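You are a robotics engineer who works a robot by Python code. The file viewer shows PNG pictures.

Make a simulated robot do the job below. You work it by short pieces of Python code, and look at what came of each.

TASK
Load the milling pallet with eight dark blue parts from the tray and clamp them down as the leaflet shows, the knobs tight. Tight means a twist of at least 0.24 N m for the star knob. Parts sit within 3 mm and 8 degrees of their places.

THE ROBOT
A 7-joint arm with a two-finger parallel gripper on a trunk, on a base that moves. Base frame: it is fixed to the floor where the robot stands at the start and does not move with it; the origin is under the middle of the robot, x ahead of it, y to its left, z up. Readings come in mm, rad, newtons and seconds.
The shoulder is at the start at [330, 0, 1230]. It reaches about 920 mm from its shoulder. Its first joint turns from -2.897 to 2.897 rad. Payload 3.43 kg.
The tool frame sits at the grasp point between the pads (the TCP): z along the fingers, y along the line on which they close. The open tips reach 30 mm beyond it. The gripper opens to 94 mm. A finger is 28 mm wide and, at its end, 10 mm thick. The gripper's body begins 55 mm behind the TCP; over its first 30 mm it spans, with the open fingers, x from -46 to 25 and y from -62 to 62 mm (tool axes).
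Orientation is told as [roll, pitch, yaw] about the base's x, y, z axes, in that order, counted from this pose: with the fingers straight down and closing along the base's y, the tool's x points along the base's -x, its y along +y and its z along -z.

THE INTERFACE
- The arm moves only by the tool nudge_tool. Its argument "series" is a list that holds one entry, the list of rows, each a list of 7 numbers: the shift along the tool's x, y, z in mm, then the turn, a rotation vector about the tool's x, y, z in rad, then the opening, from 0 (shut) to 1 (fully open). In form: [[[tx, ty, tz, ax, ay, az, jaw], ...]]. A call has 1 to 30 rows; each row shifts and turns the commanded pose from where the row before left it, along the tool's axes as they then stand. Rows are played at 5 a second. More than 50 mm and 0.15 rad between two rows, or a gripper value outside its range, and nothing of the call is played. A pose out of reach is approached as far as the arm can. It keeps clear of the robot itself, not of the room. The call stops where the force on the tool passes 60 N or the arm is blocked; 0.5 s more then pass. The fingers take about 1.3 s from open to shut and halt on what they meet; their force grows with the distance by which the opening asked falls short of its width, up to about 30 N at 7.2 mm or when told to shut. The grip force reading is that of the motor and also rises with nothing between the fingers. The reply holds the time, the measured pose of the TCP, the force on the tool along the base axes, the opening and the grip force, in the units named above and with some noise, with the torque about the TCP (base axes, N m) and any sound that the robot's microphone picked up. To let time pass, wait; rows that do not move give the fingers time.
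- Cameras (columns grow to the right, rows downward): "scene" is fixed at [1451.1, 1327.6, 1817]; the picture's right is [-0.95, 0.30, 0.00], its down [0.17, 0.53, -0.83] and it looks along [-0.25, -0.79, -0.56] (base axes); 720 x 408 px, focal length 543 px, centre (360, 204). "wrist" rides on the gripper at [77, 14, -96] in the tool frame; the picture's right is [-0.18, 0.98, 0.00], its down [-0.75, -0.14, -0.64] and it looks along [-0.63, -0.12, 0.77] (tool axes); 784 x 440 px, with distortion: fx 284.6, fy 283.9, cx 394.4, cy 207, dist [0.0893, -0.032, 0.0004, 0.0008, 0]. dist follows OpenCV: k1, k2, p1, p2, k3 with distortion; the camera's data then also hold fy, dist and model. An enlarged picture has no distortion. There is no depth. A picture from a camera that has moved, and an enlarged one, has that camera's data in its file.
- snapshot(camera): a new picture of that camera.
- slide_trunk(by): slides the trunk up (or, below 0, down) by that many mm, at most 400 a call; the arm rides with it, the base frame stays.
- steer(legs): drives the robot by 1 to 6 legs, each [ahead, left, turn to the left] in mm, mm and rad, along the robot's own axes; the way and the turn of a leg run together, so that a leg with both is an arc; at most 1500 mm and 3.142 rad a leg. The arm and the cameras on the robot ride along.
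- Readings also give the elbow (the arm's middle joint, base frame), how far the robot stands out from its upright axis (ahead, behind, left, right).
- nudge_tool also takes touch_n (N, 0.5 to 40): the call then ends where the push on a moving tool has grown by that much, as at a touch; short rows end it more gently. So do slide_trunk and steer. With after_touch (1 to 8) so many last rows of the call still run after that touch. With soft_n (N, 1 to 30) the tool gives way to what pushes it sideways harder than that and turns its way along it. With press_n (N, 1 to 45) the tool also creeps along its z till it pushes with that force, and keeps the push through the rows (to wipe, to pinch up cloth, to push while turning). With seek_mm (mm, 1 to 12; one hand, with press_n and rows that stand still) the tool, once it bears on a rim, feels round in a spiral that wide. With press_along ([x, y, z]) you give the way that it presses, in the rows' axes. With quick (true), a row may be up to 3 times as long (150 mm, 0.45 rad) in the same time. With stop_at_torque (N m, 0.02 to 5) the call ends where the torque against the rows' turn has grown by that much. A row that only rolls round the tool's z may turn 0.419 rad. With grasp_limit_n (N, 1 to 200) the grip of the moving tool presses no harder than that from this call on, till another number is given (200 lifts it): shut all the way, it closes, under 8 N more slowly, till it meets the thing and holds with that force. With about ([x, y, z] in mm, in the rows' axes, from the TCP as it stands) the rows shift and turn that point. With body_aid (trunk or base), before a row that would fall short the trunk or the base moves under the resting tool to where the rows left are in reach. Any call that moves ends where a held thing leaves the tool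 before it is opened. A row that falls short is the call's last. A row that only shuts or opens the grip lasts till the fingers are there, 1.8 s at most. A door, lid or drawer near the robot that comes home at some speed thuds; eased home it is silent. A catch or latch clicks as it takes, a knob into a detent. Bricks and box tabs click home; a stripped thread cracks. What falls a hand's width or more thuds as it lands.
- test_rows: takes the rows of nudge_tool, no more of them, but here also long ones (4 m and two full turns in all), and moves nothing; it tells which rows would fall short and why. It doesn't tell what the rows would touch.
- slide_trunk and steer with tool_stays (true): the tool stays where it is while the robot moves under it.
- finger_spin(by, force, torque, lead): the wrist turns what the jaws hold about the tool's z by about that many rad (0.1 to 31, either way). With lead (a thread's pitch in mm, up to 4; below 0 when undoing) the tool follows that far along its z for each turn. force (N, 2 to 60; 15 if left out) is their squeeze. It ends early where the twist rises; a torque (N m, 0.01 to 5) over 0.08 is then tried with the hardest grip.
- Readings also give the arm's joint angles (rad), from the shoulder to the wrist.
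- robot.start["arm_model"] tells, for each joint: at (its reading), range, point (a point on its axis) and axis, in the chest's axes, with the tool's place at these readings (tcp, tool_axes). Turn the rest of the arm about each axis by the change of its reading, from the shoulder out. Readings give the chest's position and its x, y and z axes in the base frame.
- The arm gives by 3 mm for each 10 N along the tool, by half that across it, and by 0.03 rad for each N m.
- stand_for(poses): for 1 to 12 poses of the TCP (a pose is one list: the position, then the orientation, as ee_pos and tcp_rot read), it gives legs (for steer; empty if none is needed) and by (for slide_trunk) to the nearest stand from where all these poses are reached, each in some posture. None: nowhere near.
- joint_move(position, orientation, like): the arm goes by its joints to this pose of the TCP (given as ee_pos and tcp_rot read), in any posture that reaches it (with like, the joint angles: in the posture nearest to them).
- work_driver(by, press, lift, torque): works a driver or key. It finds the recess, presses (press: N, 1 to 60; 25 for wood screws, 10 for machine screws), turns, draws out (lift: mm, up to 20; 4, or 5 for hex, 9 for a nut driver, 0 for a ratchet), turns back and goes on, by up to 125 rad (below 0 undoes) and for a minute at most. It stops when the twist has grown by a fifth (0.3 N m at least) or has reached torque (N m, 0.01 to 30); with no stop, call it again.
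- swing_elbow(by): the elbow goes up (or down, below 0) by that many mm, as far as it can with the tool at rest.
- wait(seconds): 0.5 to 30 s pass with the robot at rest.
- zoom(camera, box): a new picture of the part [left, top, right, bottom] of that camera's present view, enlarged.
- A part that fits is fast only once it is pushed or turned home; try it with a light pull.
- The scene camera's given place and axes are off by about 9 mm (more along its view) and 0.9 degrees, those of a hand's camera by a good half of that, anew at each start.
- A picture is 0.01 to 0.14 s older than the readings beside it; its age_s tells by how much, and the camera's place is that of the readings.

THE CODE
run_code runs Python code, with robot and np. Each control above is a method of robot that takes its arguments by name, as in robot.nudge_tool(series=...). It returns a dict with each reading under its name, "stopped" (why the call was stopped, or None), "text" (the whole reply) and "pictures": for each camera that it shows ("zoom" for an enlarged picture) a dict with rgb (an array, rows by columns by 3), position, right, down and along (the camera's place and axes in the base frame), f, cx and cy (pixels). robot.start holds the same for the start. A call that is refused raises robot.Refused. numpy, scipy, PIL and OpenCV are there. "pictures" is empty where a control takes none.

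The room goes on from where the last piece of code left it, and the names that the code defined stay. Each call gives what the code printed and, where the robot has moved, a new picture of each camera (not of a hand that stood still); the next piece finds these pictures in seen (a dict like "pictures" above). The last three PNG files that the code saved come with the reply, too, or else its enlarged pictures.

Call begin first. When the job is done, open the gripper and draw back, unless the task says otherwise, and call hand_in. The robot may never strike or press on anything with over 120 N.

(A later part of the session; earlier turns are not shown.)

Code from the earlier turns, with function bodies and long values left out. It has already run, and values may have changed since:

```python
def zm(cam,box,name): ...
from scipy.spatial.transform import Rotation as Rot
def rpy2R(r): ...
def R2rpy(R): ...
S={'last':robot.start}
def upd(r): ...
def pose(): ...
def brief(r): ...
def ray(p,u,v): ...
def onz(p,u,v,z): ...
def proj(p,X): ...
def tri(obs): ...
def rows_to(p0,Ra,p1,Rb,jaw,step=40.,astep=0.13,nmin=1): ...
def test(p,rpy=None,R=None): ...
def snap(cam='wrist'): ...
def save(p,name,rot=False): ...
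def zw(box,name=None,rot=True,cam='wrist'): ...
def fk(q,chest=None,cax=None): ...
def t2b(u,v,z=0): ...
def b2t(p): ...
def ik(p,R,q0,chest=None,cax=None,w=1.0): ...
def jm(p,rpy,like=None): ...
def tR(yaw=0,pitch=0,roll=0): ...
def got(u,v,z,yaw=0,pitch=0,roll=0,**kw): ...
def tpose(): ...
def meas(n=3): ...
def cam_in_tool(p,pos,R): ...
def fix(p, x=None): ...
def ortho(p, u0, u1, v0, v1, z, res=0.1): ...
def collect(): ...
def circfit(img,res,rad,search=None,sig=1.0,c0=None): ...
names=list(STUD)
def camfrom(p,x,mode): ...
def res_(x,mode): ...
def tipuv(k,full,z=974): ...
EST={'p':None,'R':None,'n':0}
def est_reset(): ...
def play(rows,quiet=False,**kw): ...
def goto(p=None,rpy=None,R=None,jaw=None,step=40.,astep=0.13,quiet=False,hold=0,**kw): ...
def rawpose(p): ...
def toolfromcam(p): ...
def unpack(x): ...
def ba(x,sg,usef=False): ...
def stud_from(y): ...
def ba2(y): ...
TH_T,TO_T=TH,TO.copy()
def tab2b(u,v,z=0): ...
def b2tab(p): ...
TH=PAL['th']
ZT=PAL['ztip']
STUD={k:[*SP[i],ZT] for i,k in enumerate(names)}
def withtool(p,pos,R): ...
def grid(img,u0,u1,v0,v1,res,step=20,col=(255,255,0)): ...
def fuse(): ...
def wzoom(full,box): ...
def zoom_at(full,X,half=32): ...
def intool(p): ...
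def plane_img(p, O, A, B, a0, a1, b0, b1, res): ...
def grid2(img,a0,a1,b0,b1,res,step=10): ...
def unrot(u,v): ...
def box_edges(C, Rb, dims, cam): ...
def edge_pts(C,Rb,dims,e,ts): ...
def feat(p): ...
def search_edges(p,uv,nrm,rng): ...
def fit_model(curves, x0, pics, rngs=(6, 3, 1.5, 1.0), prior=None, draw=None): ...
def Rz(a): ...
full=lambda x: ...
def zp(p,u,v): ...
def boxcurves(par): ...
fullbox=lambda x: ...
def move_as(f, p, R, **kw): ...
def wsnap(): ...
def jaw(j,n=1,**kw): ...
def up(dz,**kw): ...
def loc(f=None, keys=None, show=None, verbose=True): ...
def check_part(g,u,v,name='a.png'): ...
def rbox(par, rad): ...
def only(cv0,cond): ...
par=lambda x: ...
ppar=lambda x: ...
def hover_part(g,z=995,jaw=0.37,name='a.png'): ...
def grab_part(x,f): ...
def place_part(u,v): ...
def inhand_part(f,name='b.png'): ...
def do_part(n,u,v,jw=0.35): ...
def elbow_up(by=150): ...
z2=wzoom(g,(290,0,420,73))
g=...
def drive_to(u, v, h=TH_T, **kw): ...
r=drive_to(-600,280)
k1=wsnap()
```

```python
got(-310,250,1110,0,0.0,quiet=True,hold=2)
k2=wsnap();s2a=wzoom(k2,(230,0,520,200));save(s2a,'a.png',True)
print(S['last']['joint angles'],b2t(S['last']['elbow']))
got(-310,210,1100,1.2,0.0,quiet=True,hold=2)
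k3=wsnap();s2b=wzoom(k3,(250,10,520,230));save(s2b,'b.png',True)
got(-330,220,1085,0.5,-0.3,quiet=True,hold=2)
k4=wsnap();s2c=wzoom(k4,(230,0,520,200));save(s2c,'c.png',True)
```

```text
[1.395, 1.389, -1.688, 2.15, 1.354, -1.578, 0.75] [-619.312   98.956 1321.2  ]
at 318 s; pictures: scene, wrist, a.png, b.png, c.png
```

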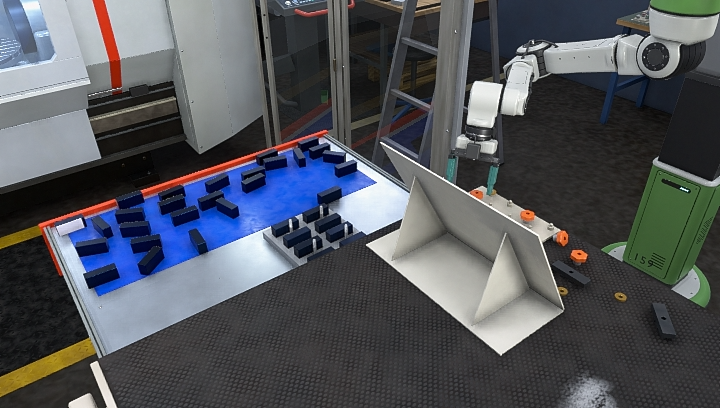

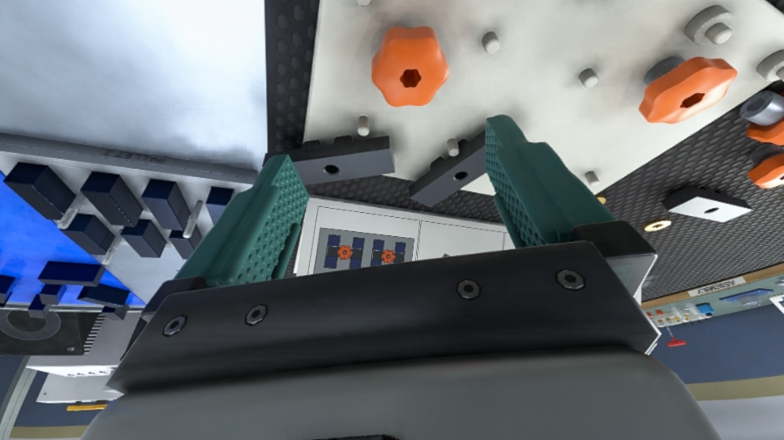

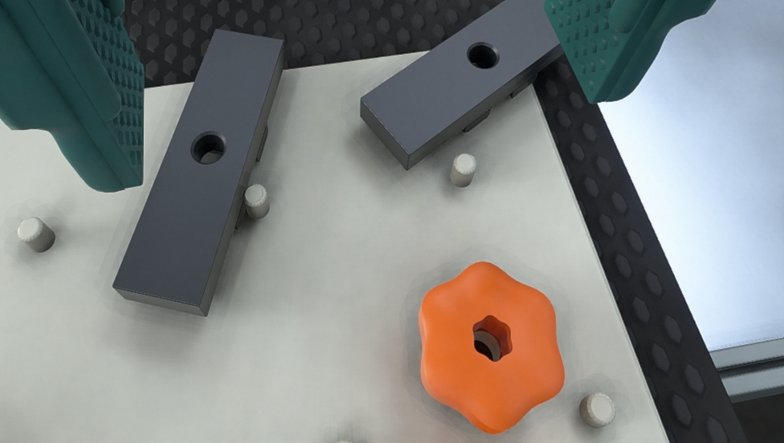

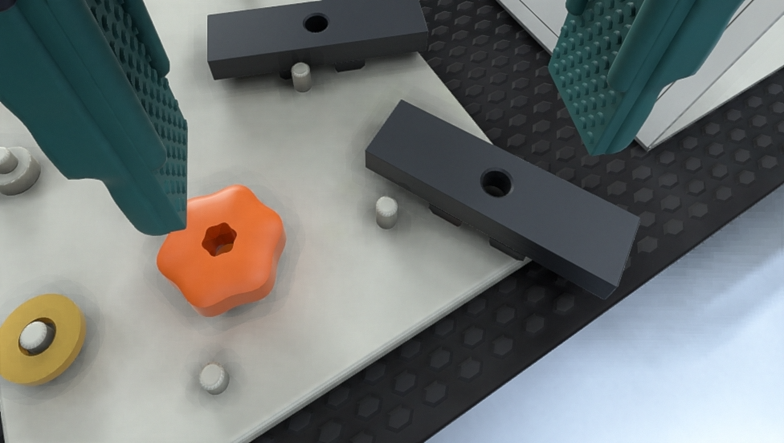

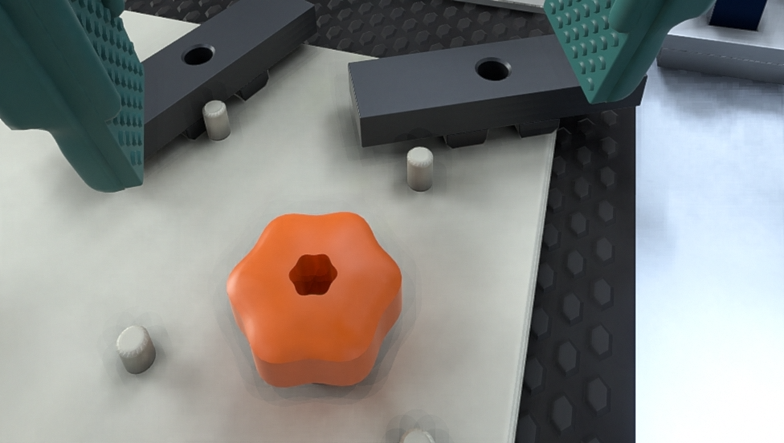

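```python
def T3_(*obs):
    X,e=tri([zp(p,u,v) for p,u,v in obs]);return b2t(X),e
print('S1 hole',T3_((s2a,208.5,148),(s2b,315.5,22),(s2c,198,55)))
print('S2 hole',T3_((s2a,483,55),(s2b,496,183),(s2c,492,69)))
print('S2 corner top',T3_((s2a,408,155),(s2b,366,151),(s2c,360,116)))
print('S2 corner top2',T3_((s2a,360,98),(s2b,402,100),(s2c,349,63)))
print('S2 corner bot',T3_((s2a,406,170),(s2b,366,167),(s2c,362,146)))
print('peg S1',T3_((s2a,256,195),(s2b,301,69),(s2c,215,107)))
print('peg S2',T3_((s2a,464,163),(s2b,386,205),(s2c,420,154)))
print('knob top',T3_((s2a,492,338),(s2b,219,239),(s2c,313,274)))
print('S1 corners',T3_((s2a,113,288),(s2b,207,15)),T3_((s2a,208,306),(s2b,208,61)))
print('lug bottom',T3_((s2a,466,132),(s2c,449,147),(s2b,431,212)),T3_((s2c,488,142),(s2b,459,226),(s2a,488,117)))
for n,g0 in (('S1',[-286,284,-0.39]),('S2',[-272,193,-1.11])):
    x,i=fit_model(boxcurves(fullbox),g0+[82,24,1023,10],[s2a,s2b,s2c],rngs=(4,2,1.5,1),prior=[20,20,1,10,10,10,3],draw='a.png' if n=='S2' else None);print(n,x,i)
```

```text
S1 hole (array([-289.604,  289.178, 1025.786]), [0.41, 0.09, 0.37])
S2 hole (array([-274.104,  199.16 , 1025.712]), [0.64, 0.59, 0.62])
S2 corner top (array([-302.491,  231.405, 1025.13 ]), [0.13, 0.78, 0.68])
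S2 corner top2 (array([-281.209,  241.599, 1024.927]), [0.29, 0.46, 0.42])
S2 corner bot (array([-302.55 ,  231.377, 1013.837]), [0.42, 0.56, 0.5])
peg S1 (array([-303.249,  277.266, 1018.656]), [0.17, 0.26, 0.39])
peg S2 (array([-305.499,  214.174, 1018.505]), [0.26, 0.5, 0.26])
knob top (array([-354.873,  225.005, 1033.685]), [0.31, 0.33, 0.28])
S1 corners (array([-323.794,  315.264, 1025.957]), [0.14, 0.14]) (array([-332.948,  291.223, 1028.184]), [0.3, 0.3])
lug bottom (array([-291.514,  208.034, 1008.432]), [0.64, 0.79, 0.66]) (array([-286.857,  198.49 , 1008.22 ]), [0.33, 0.13, 0.21])
S1 [-287.795  288.477   -0.383   80.723   23.744 1025.619   16.166] (265, 0.14)
S2 [-271.646  194.697   -1.124   80.701   23.821 1025.27    17.33 ] (227, 0.17)
at 318 s; pictures: a.png
```

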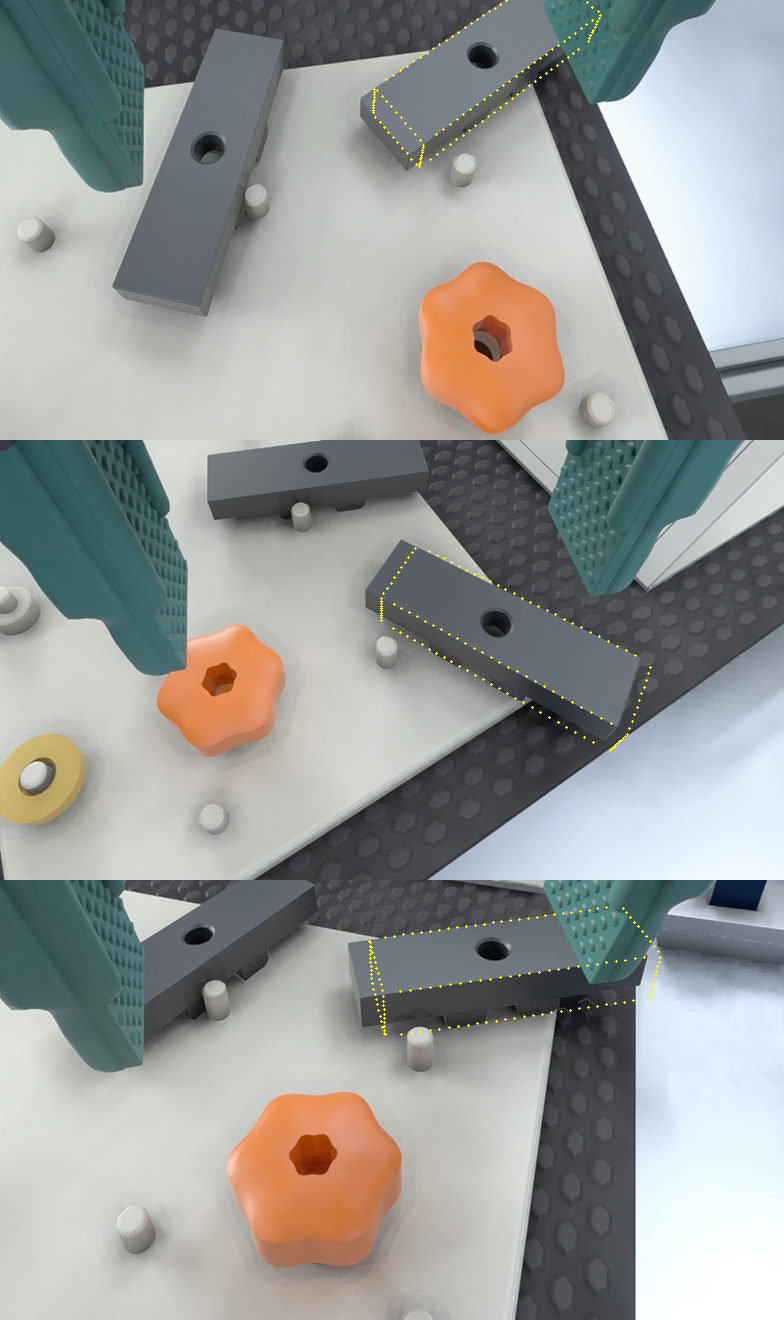

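```python
for n,g0 in (('S1',[-289.6,289.2,-0.383]),('S2',[-274.1,199.2,-1.124])):
    x,i=fit_model(boxcurves(fullbox),g0+[84,24,1025.6,11.6],[s2a,s2b,s2c],rngs=(2,1.5,1),prior=[20,20,1,10,10,10,3],draw='a.png' if n=='S2' else None);print(n,x,i)
save(grid(ortho(s2a,-340,-240,250,330,1025.6,0.125),-340,-240,250,330,0.125,10),'b.png')
```

```text
S1 [-289.232  288.982   -0.385   83.658   23.74  1025.725   11.687] (287, 0.09)
S2 [-273.856  198.69    -1.12    83.623   23.823 1025.536   11.753] (317, 0.13)
at 318 s; pictures: a.png, b.png
```

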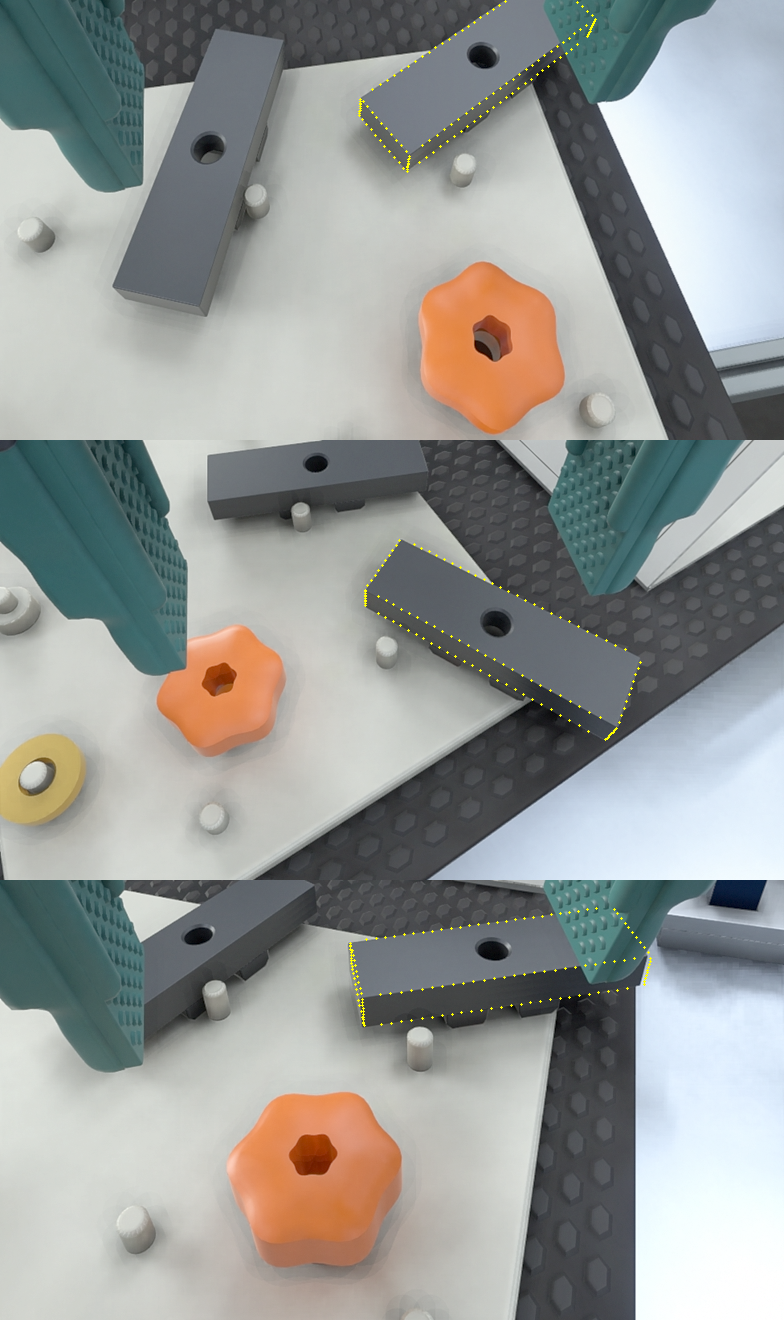

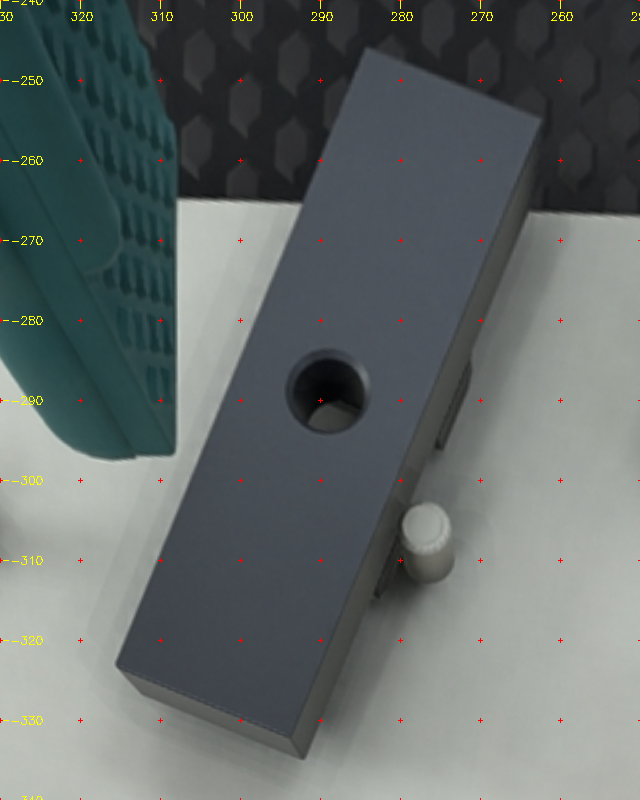

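```python
SL,SW,SH=83.7,23.8,11.7
A72=np.linspace(0,2*np.pi,36,endpoint=False)
def circle(C,Rb,r): return C+r*(np.cos(A72)[:,None]*Rb[:,0]+np.sin(A72)[:,None]*Rb[:,1])
def strapcurves(par):
    # par(x)->(top centre, axes with z pointing from the top into the strap's body or away: sign)
    def bx(x):
        C,Rb,sg=par(x);return C+sg*Rb[:,2]*SH/2,Rb,(SL,SW,SH)
    cv0=boxcurves(bx)
    def cv(x,cam,keys):
        keys,Cs=cv0(x,cam,keys);C,Rb,sg=par(x)
        return keys,Cs+[circle(C,Rb,5.3)]
    return cv
def hover_strap(g,ztop,off,jw=0.40,name='a.png',zs=1130):
    u,v,yaw=g[:3];tu,tv=u+off*np.cos(yaw),v+off*np.sin(yaw)
    got(tu,tv,zs,yaw,jaw=jw,quiet=True)
    r=got(tu,tv,ztop+55,yaw,hold=2,quiet=True,step=20)
    f=wsnap();zz=zoom_at(f,t2b(u-3*np.cos(yaw),v-3*np.sin(yaw),ztop),150)
    x,i=fit_model(strapcurves(lambda x:(t2b(x[0],x[1],x[3]),Rz(TH+x[2]),-1)),[u,v,yaw,ztop],[zz],rngs=(4,3,2,1,.7),prior=[20,20,1,2],draw=name)
    print('strap',x,i);return x,f
up(40,quiet=True)
x,f=hover_strap([-273.9,198.7,-1.12],1025.6,3)
```

```text
strap [-274.573  199.493   -1.112 1025.336] (155, 0.07)
at 323 s; pictures: scene, wrist, a.png
```

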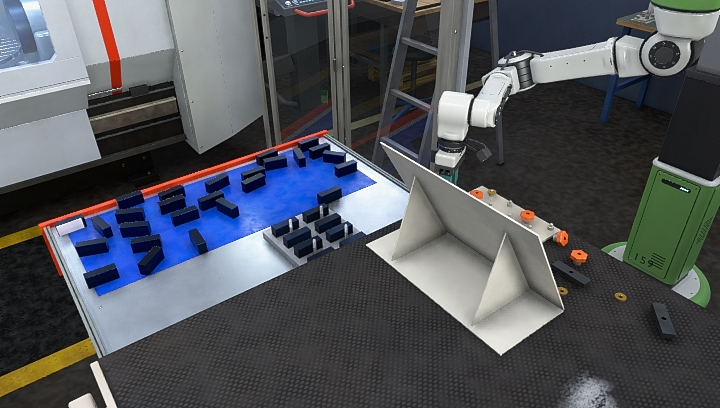

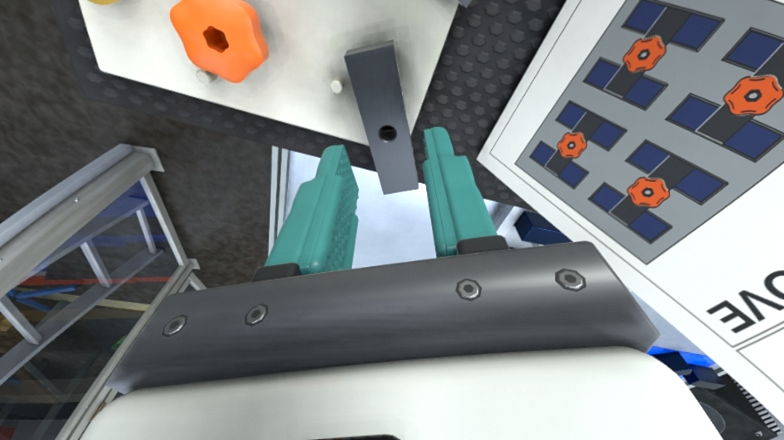

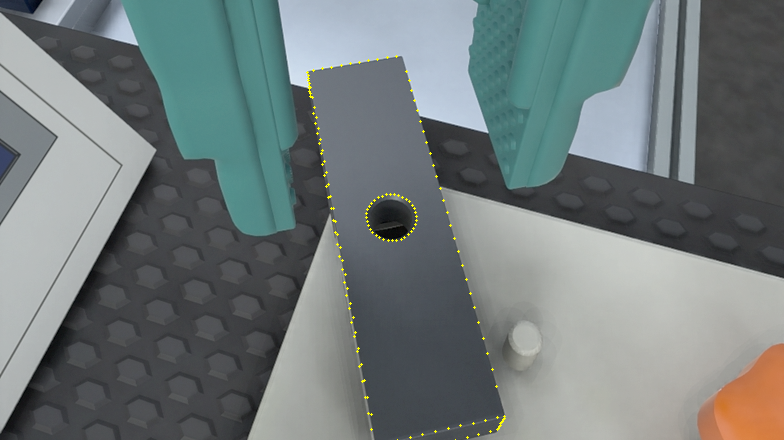

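```python
def inhand_strap(f,off,name='b.png'):
    zz=intool(wzoom(f,(250,20,540,260)))
    x,i=fit_model(strapcurves(lambda x:(np.array(x[:3]),Rot.from_rotvec(x[3:6]).as_matrix(),1)),[off,-0.2,20.5,0,0,0],[zz],rngs=(3,2,1,.7),prior=[5,1,2,.003,.03,.01],draw=name)
    print('in hand',x[:3],np.degrees(x[3:]),i);return x
def grab_strap(x,f,off):
    u,v,yaw,zt=x;tu,tv=u+off*np.cos(yaw),v+off*np.sin(yaw)
    move_as(f,t2b(tu,tv,zt+38),tR(yaw),quiet=True,step=10)
    r=move_as(f,t2b(tu,tv,zt+20.5),tR(yaw),touch_n=6,step=5,quiet=True)
    if r['stopped']: raise RuntimeError('touched on the way down')
    r=jaw(0,3)
    if not 22.3<r['width']<25: raise RuntimeError('odd width')
    r=up(15,step=7,quiet=True);r=up(70,hold=2,step=25)
grab_strap(x,f,3)
f=wsnap();hs=inhand_strap(f,3)
```

```text
t 326.3 pos [890.8, 259.8, 1046.4] rot [0.001, 0.0, -0.75] F [0.2, -0.8, 0.6] T [-0.01, -0.01, 0.01] w 23.7 gf 30.1 stop None
    mean force: [0.23, 0.09, -0.06] | joints allow a turn about the tool's z of: [1.571, -4.712]
t 328.6 pos [890.9, 260.6, 1130.2] rot [0.001, 0.0, -0.75] F [-0.1, 0.0, -1.7] T [-0.03, 0.03, 0.03] w 23.7 gf 29.7 stop None
    mean force: [-0.15, -0.07, -1.88] | joints allow a turn about the tool's z of: [1.396, -4.712]
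in hand [ 3.925 -0.201 20.023] [0.033 0.356 0.316] (111, 0.06)
at 329 s; pictures: scene, wrist, b.png
```

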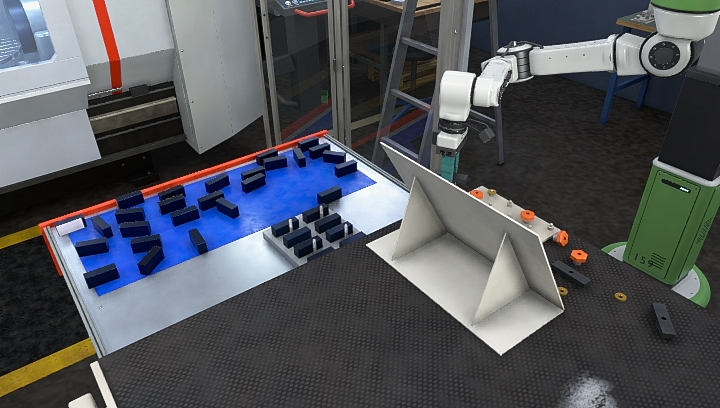

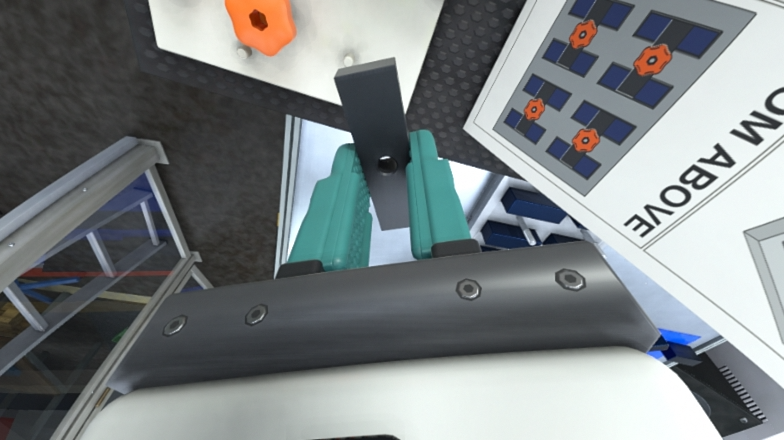

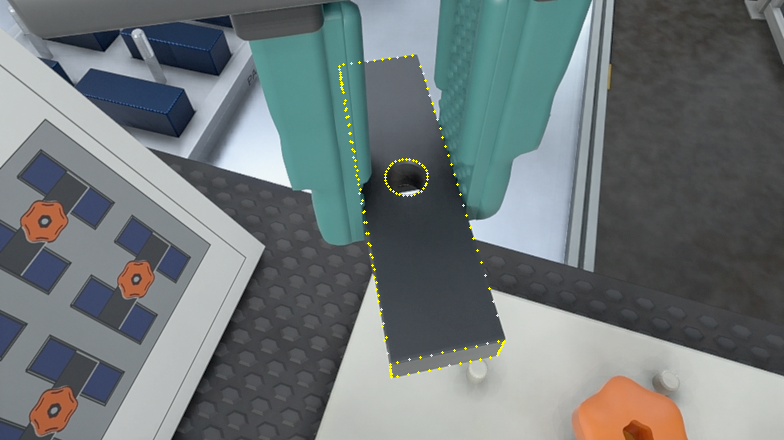

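```python
def fix_elbow(zmin=1330):
    z=S['last']['elbow'][2]
    if z<zmin:
        r=upd(robot.swing_elbow(by=float(1390-z)))
        if np.linalg.norm(np.array(r['ee_pos'])-EST['p'])>3: est_reset()
        print('elbow',b2t(r['elbow']))
def to_pallet(yaw=0.8):
    c=b2t(S['last']['chest position'])
    got(-330,c[1]-70,1180,yaw,quiet=True);fix_elbow()
    drive_to(-600,-170);drive_to(-400,-170)
def to_kit(v=280,yaw=0):
    p=b2t(EST['p'])
    if p[2]<1100: got(p[0],p[1]-10,1110,tpose()[1][0],quiet=True)
    got(-130,-70,1180,yaw,quiet=True);fix_elbow()
    drive_to(-600,-170);drive_to(-600,v)
to_pallet()
Y=np.pi/2
got(50,56+3.9,1070,Y,quiet=True);print(S['last']['joint angles'],b2t(S['last']['elbow']))
got(50,56+3.9,1035,Y,quiet=True,hold=2,step=15)
g=loc(show='a.png');hs=inhand_strap(g,3.9)
```

```text
base(table) [-595.54  -175.862    0.   ] 0.352 tcp [-338.845  -63.947 1179.7  ] None
base(table) [-404.7   -167.422    0.   ] 0.354 tcp [-144.119  -61.561 1180.5  ] None
[0.59, 1.333, -1.656, 1.6, 1.328, -1.497, -0.553] [-208.676 -165.481 1313.   ]
loc n 1 shift [-0.129 -0.221  0.036] chi 0.5 tool [  50.574   59.561 1034.281] ypr [1570.582    0.237    2.076]
in hand [ 4.055 -0.17  19.26 ] [-0.001  0.752  0.366] (108, 0.05)
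at 341 s; pictures: scene, wrist, a.png, b.png
```

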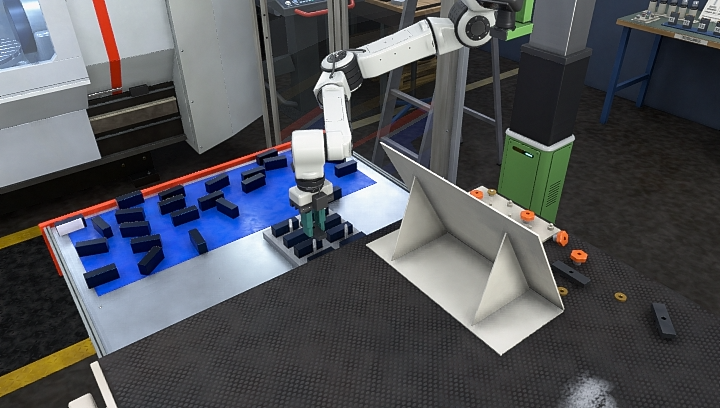

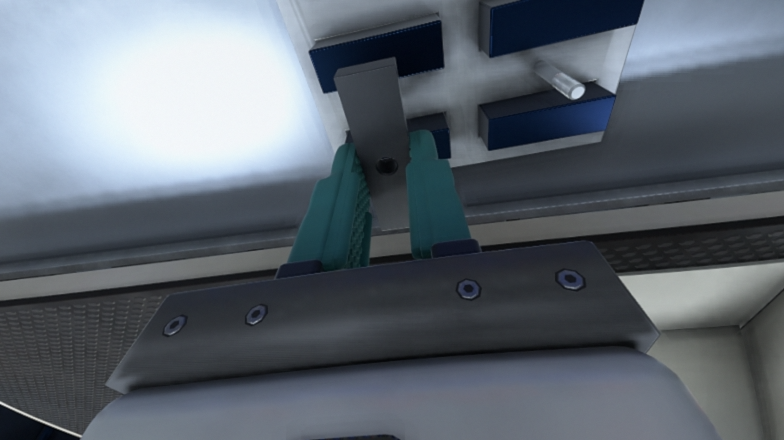

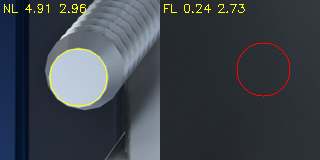

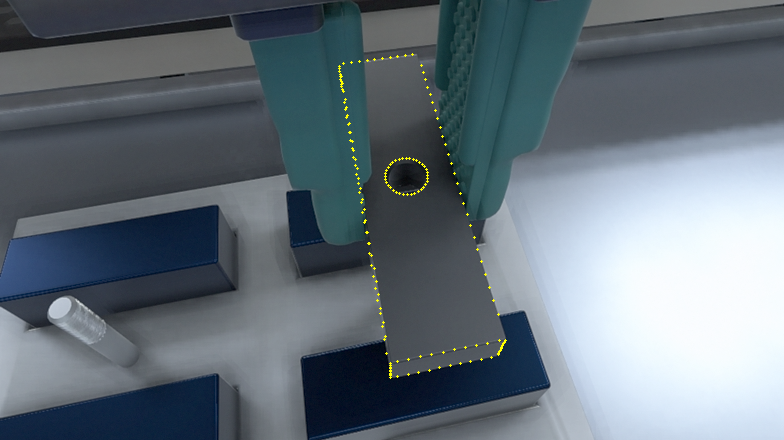

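```python
def aim(g,pt_tool,target,Rdes,**kw):
    # put a point fixed in the tool onto a target (pallet frame)
    return move_as(g,t2b(*target)-Rdes@np.array(pt_tool),Rdes,**kw)
def where(g,pt_tool): return b2t(g['T'][0]+g['T'][1]@np.array(pt_tool))
def set_strap(k,hs,g,Y=np.pi/2):
    s=STUD[k];pt=np.array([hs[0],hs[1],hs[2]+SH]);Rd=tR(Y)@Rot.from_rotvec([0,0,-hs[5]]).as_matrix()
    aim(g,pt,[s[0],s[1],ZT+4],Rd,step=8,quiet=True,hold=2)
    for i in range(3):
        g=loc();e=where(g,pt)-[s[0],s[1],ZT+3];print('  hole off',e)
        if np.abs(e[:2]).max()<0.45: break
        move_as(g,g['T'][0]-(t2b(e[0],e[1])-t2b(0,0))*0.8,g['T'][1],quiet=True,hold=1)
    r=goto(EST['p']+[0,0,-36],step=2,touch_n=5,quiet=True)
    z=r['ee_pos'][2]-pt[2];print('strap bottom at',z,r['wrist_force']);return z
hs[2]=19.8
z=set_strap('FL',hs,g)
```

```text
loc n 2 shift [-0.796 -1.076 -3.35 ] chi 21.1 tool [  48.929   60.312 1007.412] ypr [1567.77    -0.985    6.712]
  hole off [-1.124  0.288 -1.987]
loc n 2 shift [-2.111  0.283 -3.219] chi 16.5 tool [  49.044   60.443 1006.885] ypr [1570.173   -0.712    5.546]
  hole off [-0.963  0.41  -2.513]
loc n 2 shift [-1.984  0.258 -3.442] chi 17.7 tool [  49.365   60.395 1006.732] ypr [1569.575   -0.719    5.622]
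  hole off [-0.647  0.362 -2.666]
t 344.6 pos [1243.8, 248.5, 1007.4] rot [0.002, -0.001, 1.942] F [0.3, -0.6, -1.0] T [0.0, 0.04, 0.01] w 23.7 gf 29.7 stop stopped in row 5: the force on the tool changed by as much as was asked; the commanded pose now lies on the row's line, as far along as the tool got
    joints allow a turn about the tool's z of: [4.538, -2.443] | stopped in row 5: the force on the tool changed by as much as was asked; the commanded pose now lies on the row's line, as far along as the tool got
strap bottom at 975.9 [0.3, -0.6, -1.0]
at 345 s; pictures: scene, wrist, 625_zoom.png, 628_zoom.png, 629_zoom.png
```

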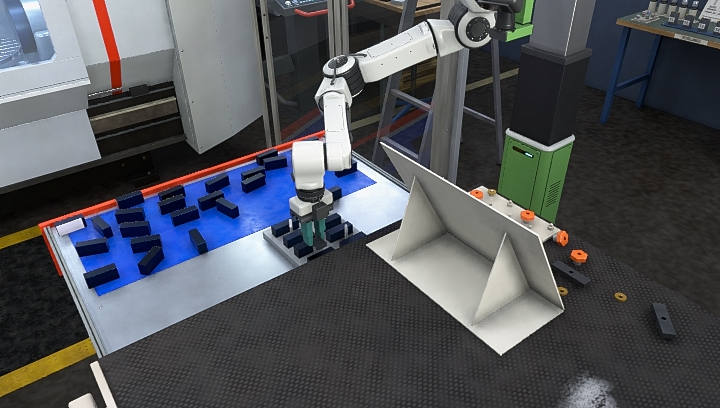

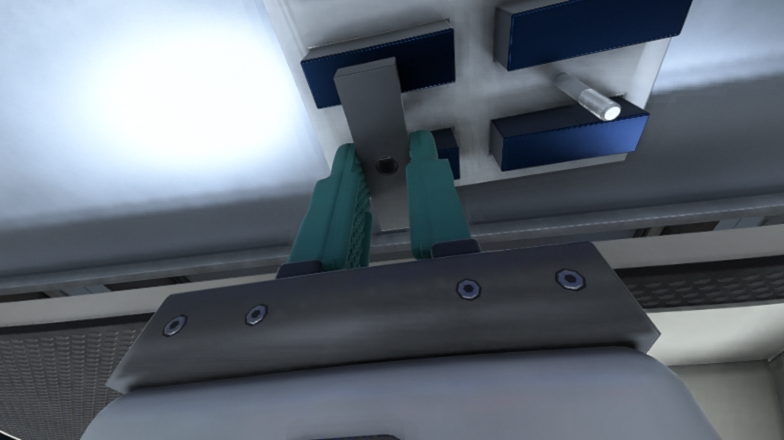

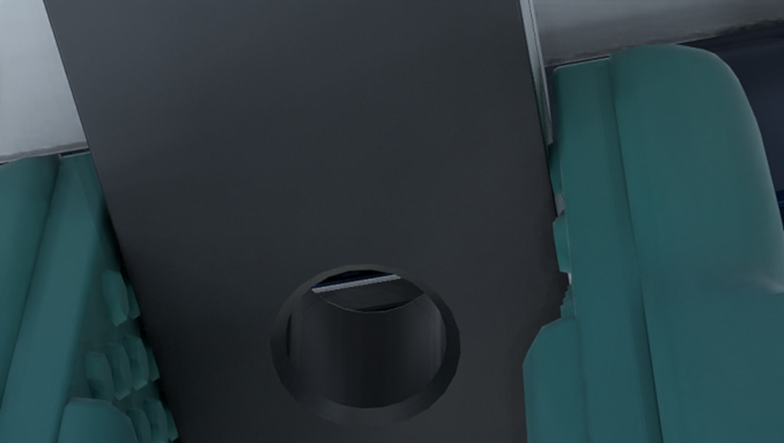

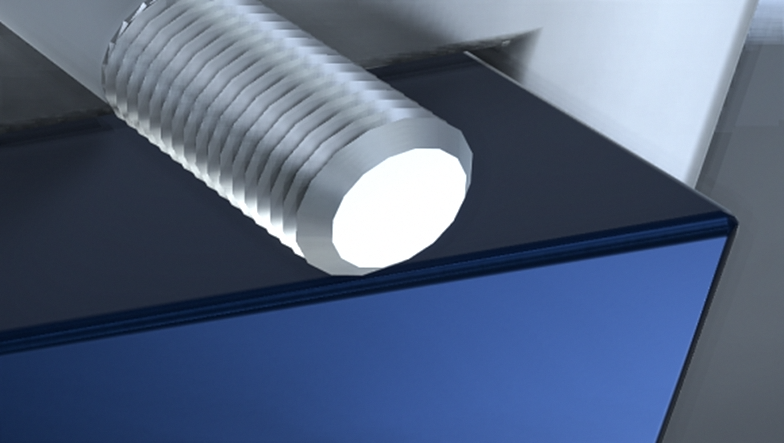

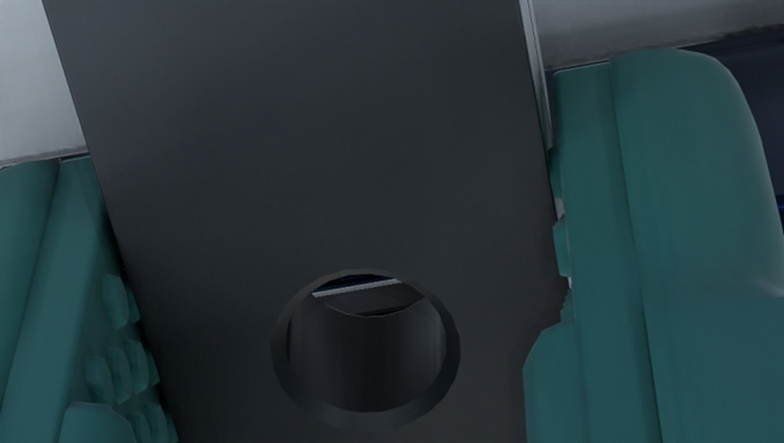

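```python
_loc=loc
def loc(f=None,keys=None,show=None,verbose=True,skip=None):
    keys=[k for k in (keys or names) if k!=skip]
    return _loc(f,keys,show,verbose)
def align(k,pt,z,Rd,tol=0.4,n=4):
    s=STUD[k]
    for i in range(n):
        g=loc(skip=k);e=where(g,pt)-[s[0],s[1],z];print('  off',e)
        if np.abs(e[:2]).max()<tol: break
        move_as(g,g['T'][0]-(t2b(e[0],e[1])-t2b(0,0))*(0.85 if np.abs(e[:2]).max()<1.5 else 1),g['T'][1],quiet=True,hold=1)
    return g
def set_strap(k,hs,g,Y=np.pi/2):
    s=STUD[k];pt=np.array([hs[0],hs[1],hs[2]+SH]);Rd=tR(Y)@Rot.from_rotvec([0,0,-hs[5]]).as_matrix()
    aim(g,pt,[s[0],s[1],ZT+4],Rd,step=8,quiet=True,hold=2)
    g=align(k,pt,ZT+4,Rd)
    r=goto(EST['p']+[0,0,-36],step=2,touch_n=5,quiet=True)
    z=r['ee_pos'][2]-pt[2];print('strap bottom at',z,r['wrist_force']);return z
up(4,quiet=True,hold=1)
g=loc(skip='FL');hs2=inhand_strap(g,4)
z=set_strap('FL',hs,g)
```

```text
loc n 1 shift [ 0.99  -0.144 -0.838] chi 2.7 tool [  52.372   59.738 1009.96 ] ypr [1577.353   -1.775    2.321]
in hand [ 4.047 -0.228 19.386] [0.013 0.658 0.413] (105, 0.05)
loc n 1 shift [-0.18  -0.716 -0.046] chi 1.5 tool [  49.635   60.483 1010.505] ypr [1577.661    4.785   -4.784]
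  off [-0.015  0.28   0.132]
t 349.9 pos [1242.2, 247.9, 980.6] rot [-0.003, 0.003, 1.943] F [-0.5, -1.0, 0.4] T [0.04, 0.01, -0.01] w 23.7 gf 29.1 stop stopped in row 18: the force on the tool changed by as much as was asked; the commanded pose now lies on the row's line, as far along as the tool got
    joints allow a turn about the tool's z of: [4.189, -2.443] | stopped in row 18: the force on the tool changed by as much as was asked; the commanded pose now lies on the row's line, as far along as the tool got
strap bottom at 949.1 [-0.5, -1.0, 0.4]
at 350 s; pictures: scene, wrist, b.png
```

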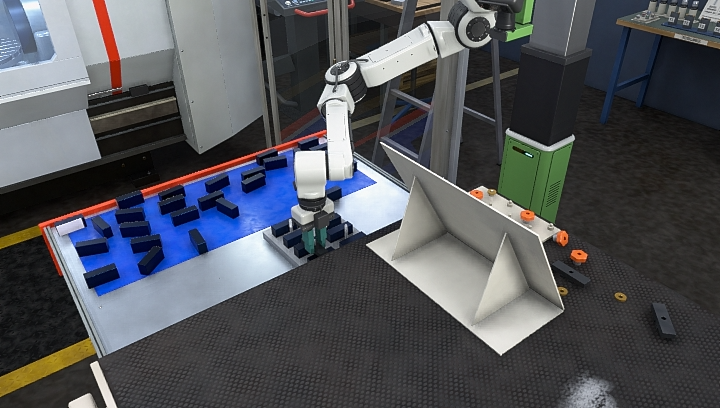

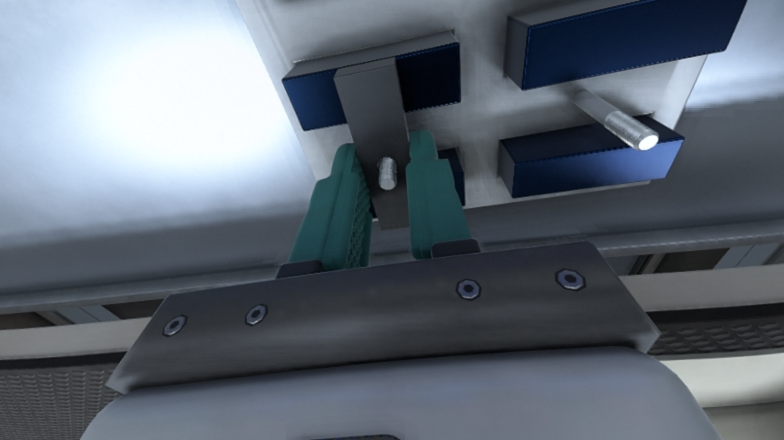

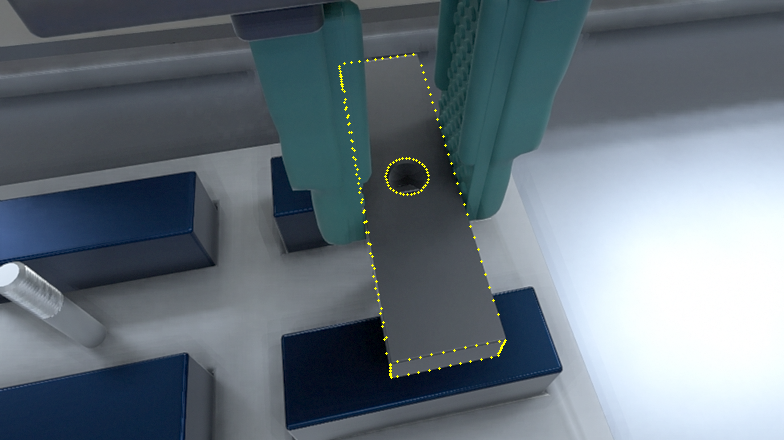

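```python
g=loc();print(where(g,[hs[0],hs[1],hs[2]]))
def release(j=0.40):
    jaw(j,3,quiet=True);up(30,step=10,quiet=True);up(40,quiet=True,hold=1)
release()
def check_strap(k,name='b.png'):
    g=loc();s=STUD[k];zz=zoom_at(g,t2b(s[0],s[1],960),120)
    x,i=fit_model(only(boxcurves(lambda x:(t2b(x[0],x[1],x[3]-SH/2),Rz(TH+x[2]),(SL,SW,SH))),lambda k:k[0]!=2 and k[4]==1),[s[0],s[1],np.pi/2,960.3],[zz],rngs=(2,1,.7),prior=[20,20,1,0.5],draw=name)
    print('placed strap',k,x-[s[0],s[1],np.pi/2,0],i)
check_strap('FL')
to_kit(280)
x,f=hover_strap([-289.4,289.1,-0.385],1025.6,12)
```

```text
loc n 2 shift [-0.243  0.228 -0.196] chi 1.4 tool [ 50.124  59.63  980.412] ypr [1578.596    2.46    -2.775]
[ 50.381  55.528 960.623]
loc n 2 shift [-0.704 -0.312 -0.745] chi 2.3 tool [  48.964   59.817 1050.507] ypr [1578.256    3.432   -3.196]
placed strap FL [ -0.01   -1.037   0.006 964.715] (61, 0.03)
base(table) [-600.537 -167.2      0.   ] 0.352 tcp [-329.337  -69.606 1179.7  ] None
base(table) [-598.892  276.448    0.   ] 0.352 tcp [-317.603  376.053 1179.9  ] None
strap [-289.253  289.823   -0.385 1025.066] (145, 0.08)
at 364 s; pictures: scene, wrist, b.png, a.png
```

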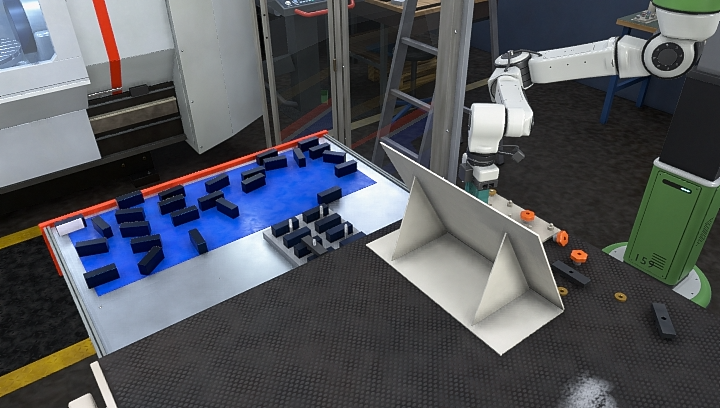

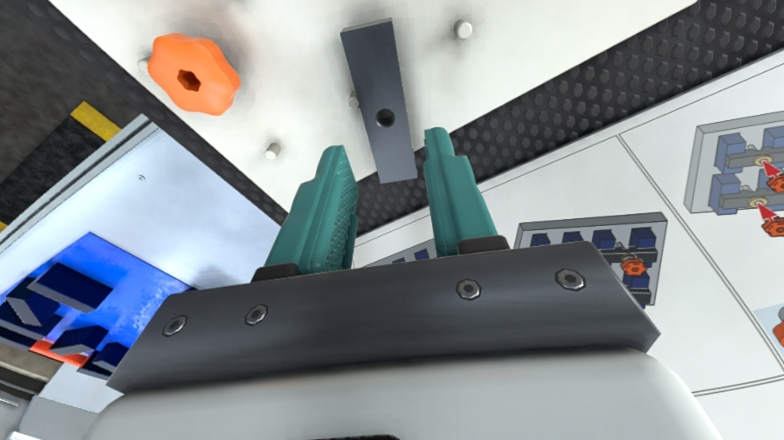

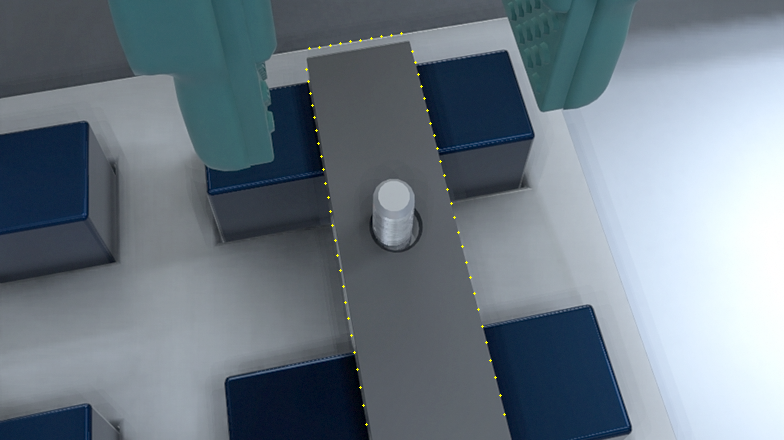

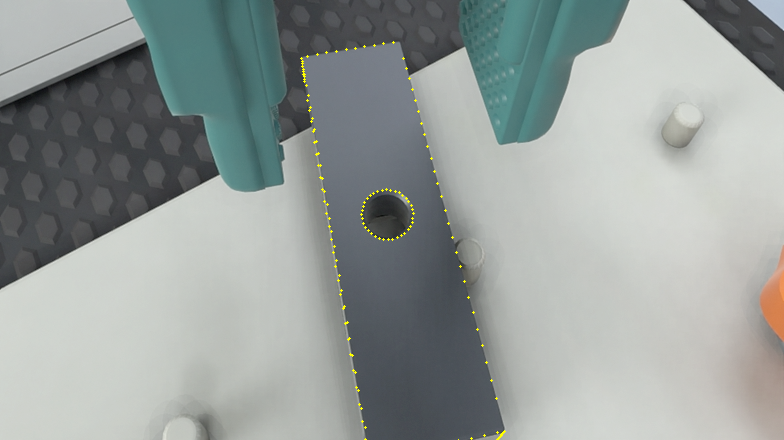

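```python
grab_strap(x,f,12)
f=wsnap();hs=inhand_strap(f,12)
def carry_strap(k,hs,off):
    s=STUD[k];to_pallet();Y=np.pi/2
    got(s[0],s[1]+hs[0],1075,Y,quiet=True)
    got(s[0],s[1]+hs[0],1035,Y,quiet=True,hold=2,step=15)
    g=loc(skip=k,show='a.png');h2=inhand_strap(g,off)
    if np.abs(h2[:2]-hs[:2]).max()>0.8 or abs(h2[4])>0.03: raise RuntimeError('strap moved in hand')
    h=(hs+h2)/2
    return set_strap(k,h,g)
z=carry_strap('FR',hs,12)
```

```text
t 367.5 pos [855.3, 340.8, 1045.2] rot [0.0, 0.003, -0.02] F [0.3, 0.0, -0.4] T [0.05, 0.03, -0.01] w 23.7 gf 30.6 stop None
    mean force: [0.04, 0.18, -0.1] | joints allow a turn about the tool's z of: [2.094, -4.189]
t 369.7 pos [854.9, 340.1, 1129.3] rot [-0.002, 0.003, -0.02] F [-0.2, 0.2, -2.8] T [0.01, -0.06, 0.02] w 23.7 gf 30.3 stop None
    mean force: [0.06, 0.36, -1.78] | joints allow a turn about the tool's z of: [1.92, -4.189]
in hand [13.184 -0.218 19.704] [ 0.034 -0.404  0.222] (115, 0.06)
base(table) [-602.236 -177.1      0.   ] 0.35 tcp [-342.517  -65.437 1179.9  ] None
base(table) [-397.489 -167.427    0.   ] 0.348 tcp [-140.721  -64.997 1180.6  ] None
loc n 2 shift [-0.718 -0.215 -0.528] chi 2.2 tool [  49.666  -42.577 1035.639] ypr [1571.726   -5.355   -2.359]
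in hand [13.466  0.128 17.774] [ 0.028 -0.749  0.155] (121, 0.09)
loc n 1 shift [ 0.306 -0.447 -0.323] chi 1.3 tool [  49.975  -42.296 1008.555] ypr [1571.168    1.637    4.157]
  off [-0.102  0.328 -0.757]
t 386.4 pos [1279.0, 152.9, 980.6] rot [0.004, 0.002, 1.934] F [0.1, -0.3, -0.6] T [-0.02, -0.01, -0.02] w 23.7 gf 29.9 stop stopped in row 17: the force on the tool changed by as much as was asked; the commanded pose now lies on the row's line, as far along as the tool got
    joints allow a turn about the tool's z of: [4.363, -2.269] | stopped in row 17: the force on the tool changed by as much as was asked; the commanded pose now lies on the row's line, as far along as the tool got
strap bottom at 950.1608447498172 [0.1, -0.3, -0.6]
at 386 s; pictures: scene, wrist, a.png, b.png
```

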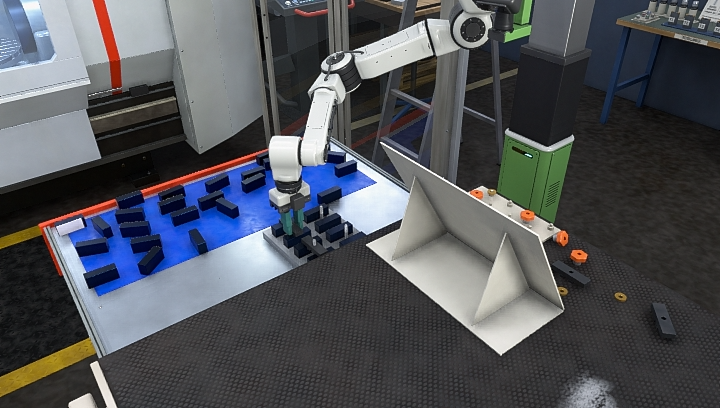

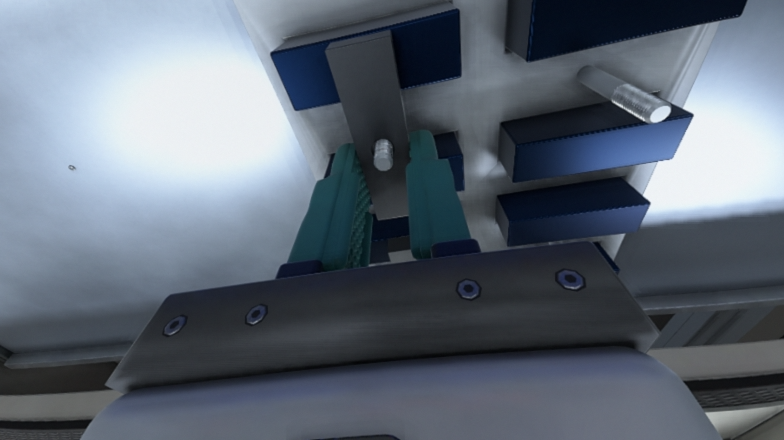

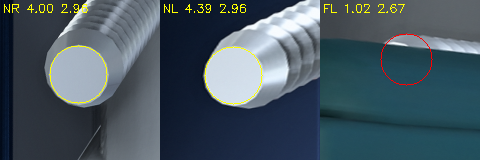

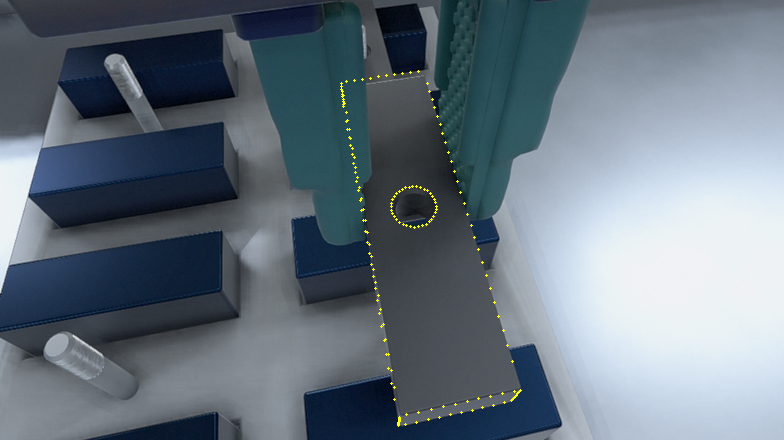

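```python
release()
to_kit(500)
got(-340,660,1150,0,0.1,jaw=1.0,quiet=True,hold=3)
k5=wsnap();save(grid(ortho(k5,-450,-190,440,900,1018.5,0.5),-450,-190,440,900,0.5,20),'a.png')
```

```text
base(table) [-601.005 -170.323    0.   ] 0.351 tcp [-330.907  -67.83  1180.   ] None
base(table) [-601.034  502.185    0.   ] 0.352 tcp [-313.804  603.844 1179.8  ] None
at 400 s; pictures: scene, wrist, a.png
```

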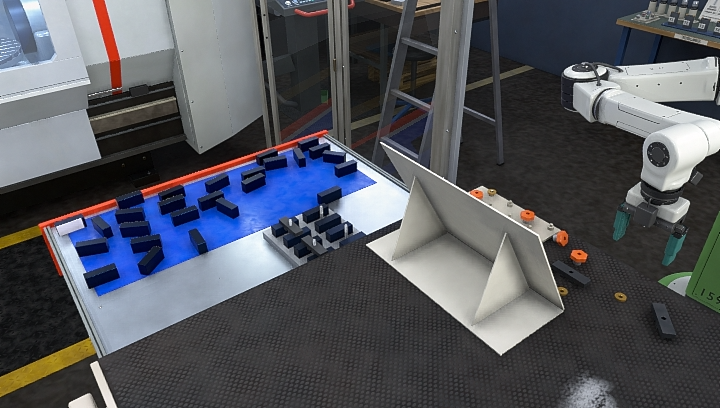

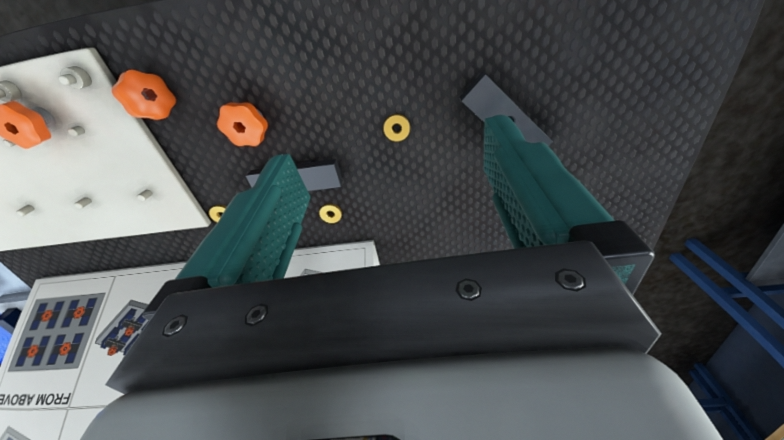

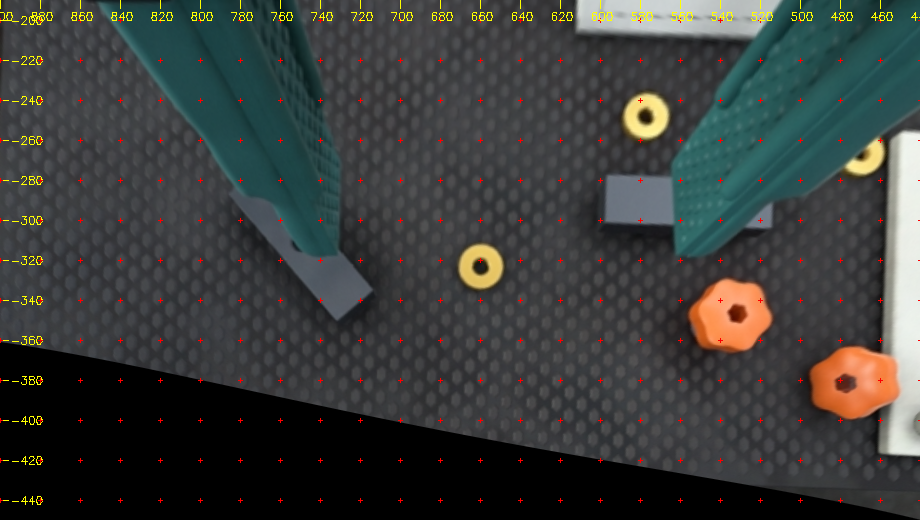

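```python
x,f=hover_strap([-310.5,750,0.70],1018.5,3)
```

```text
strap [-311.999  749.949    0.706 1018.039] (144, 0.09)
at 404 s; pictures: scene, wrist, a.png
```

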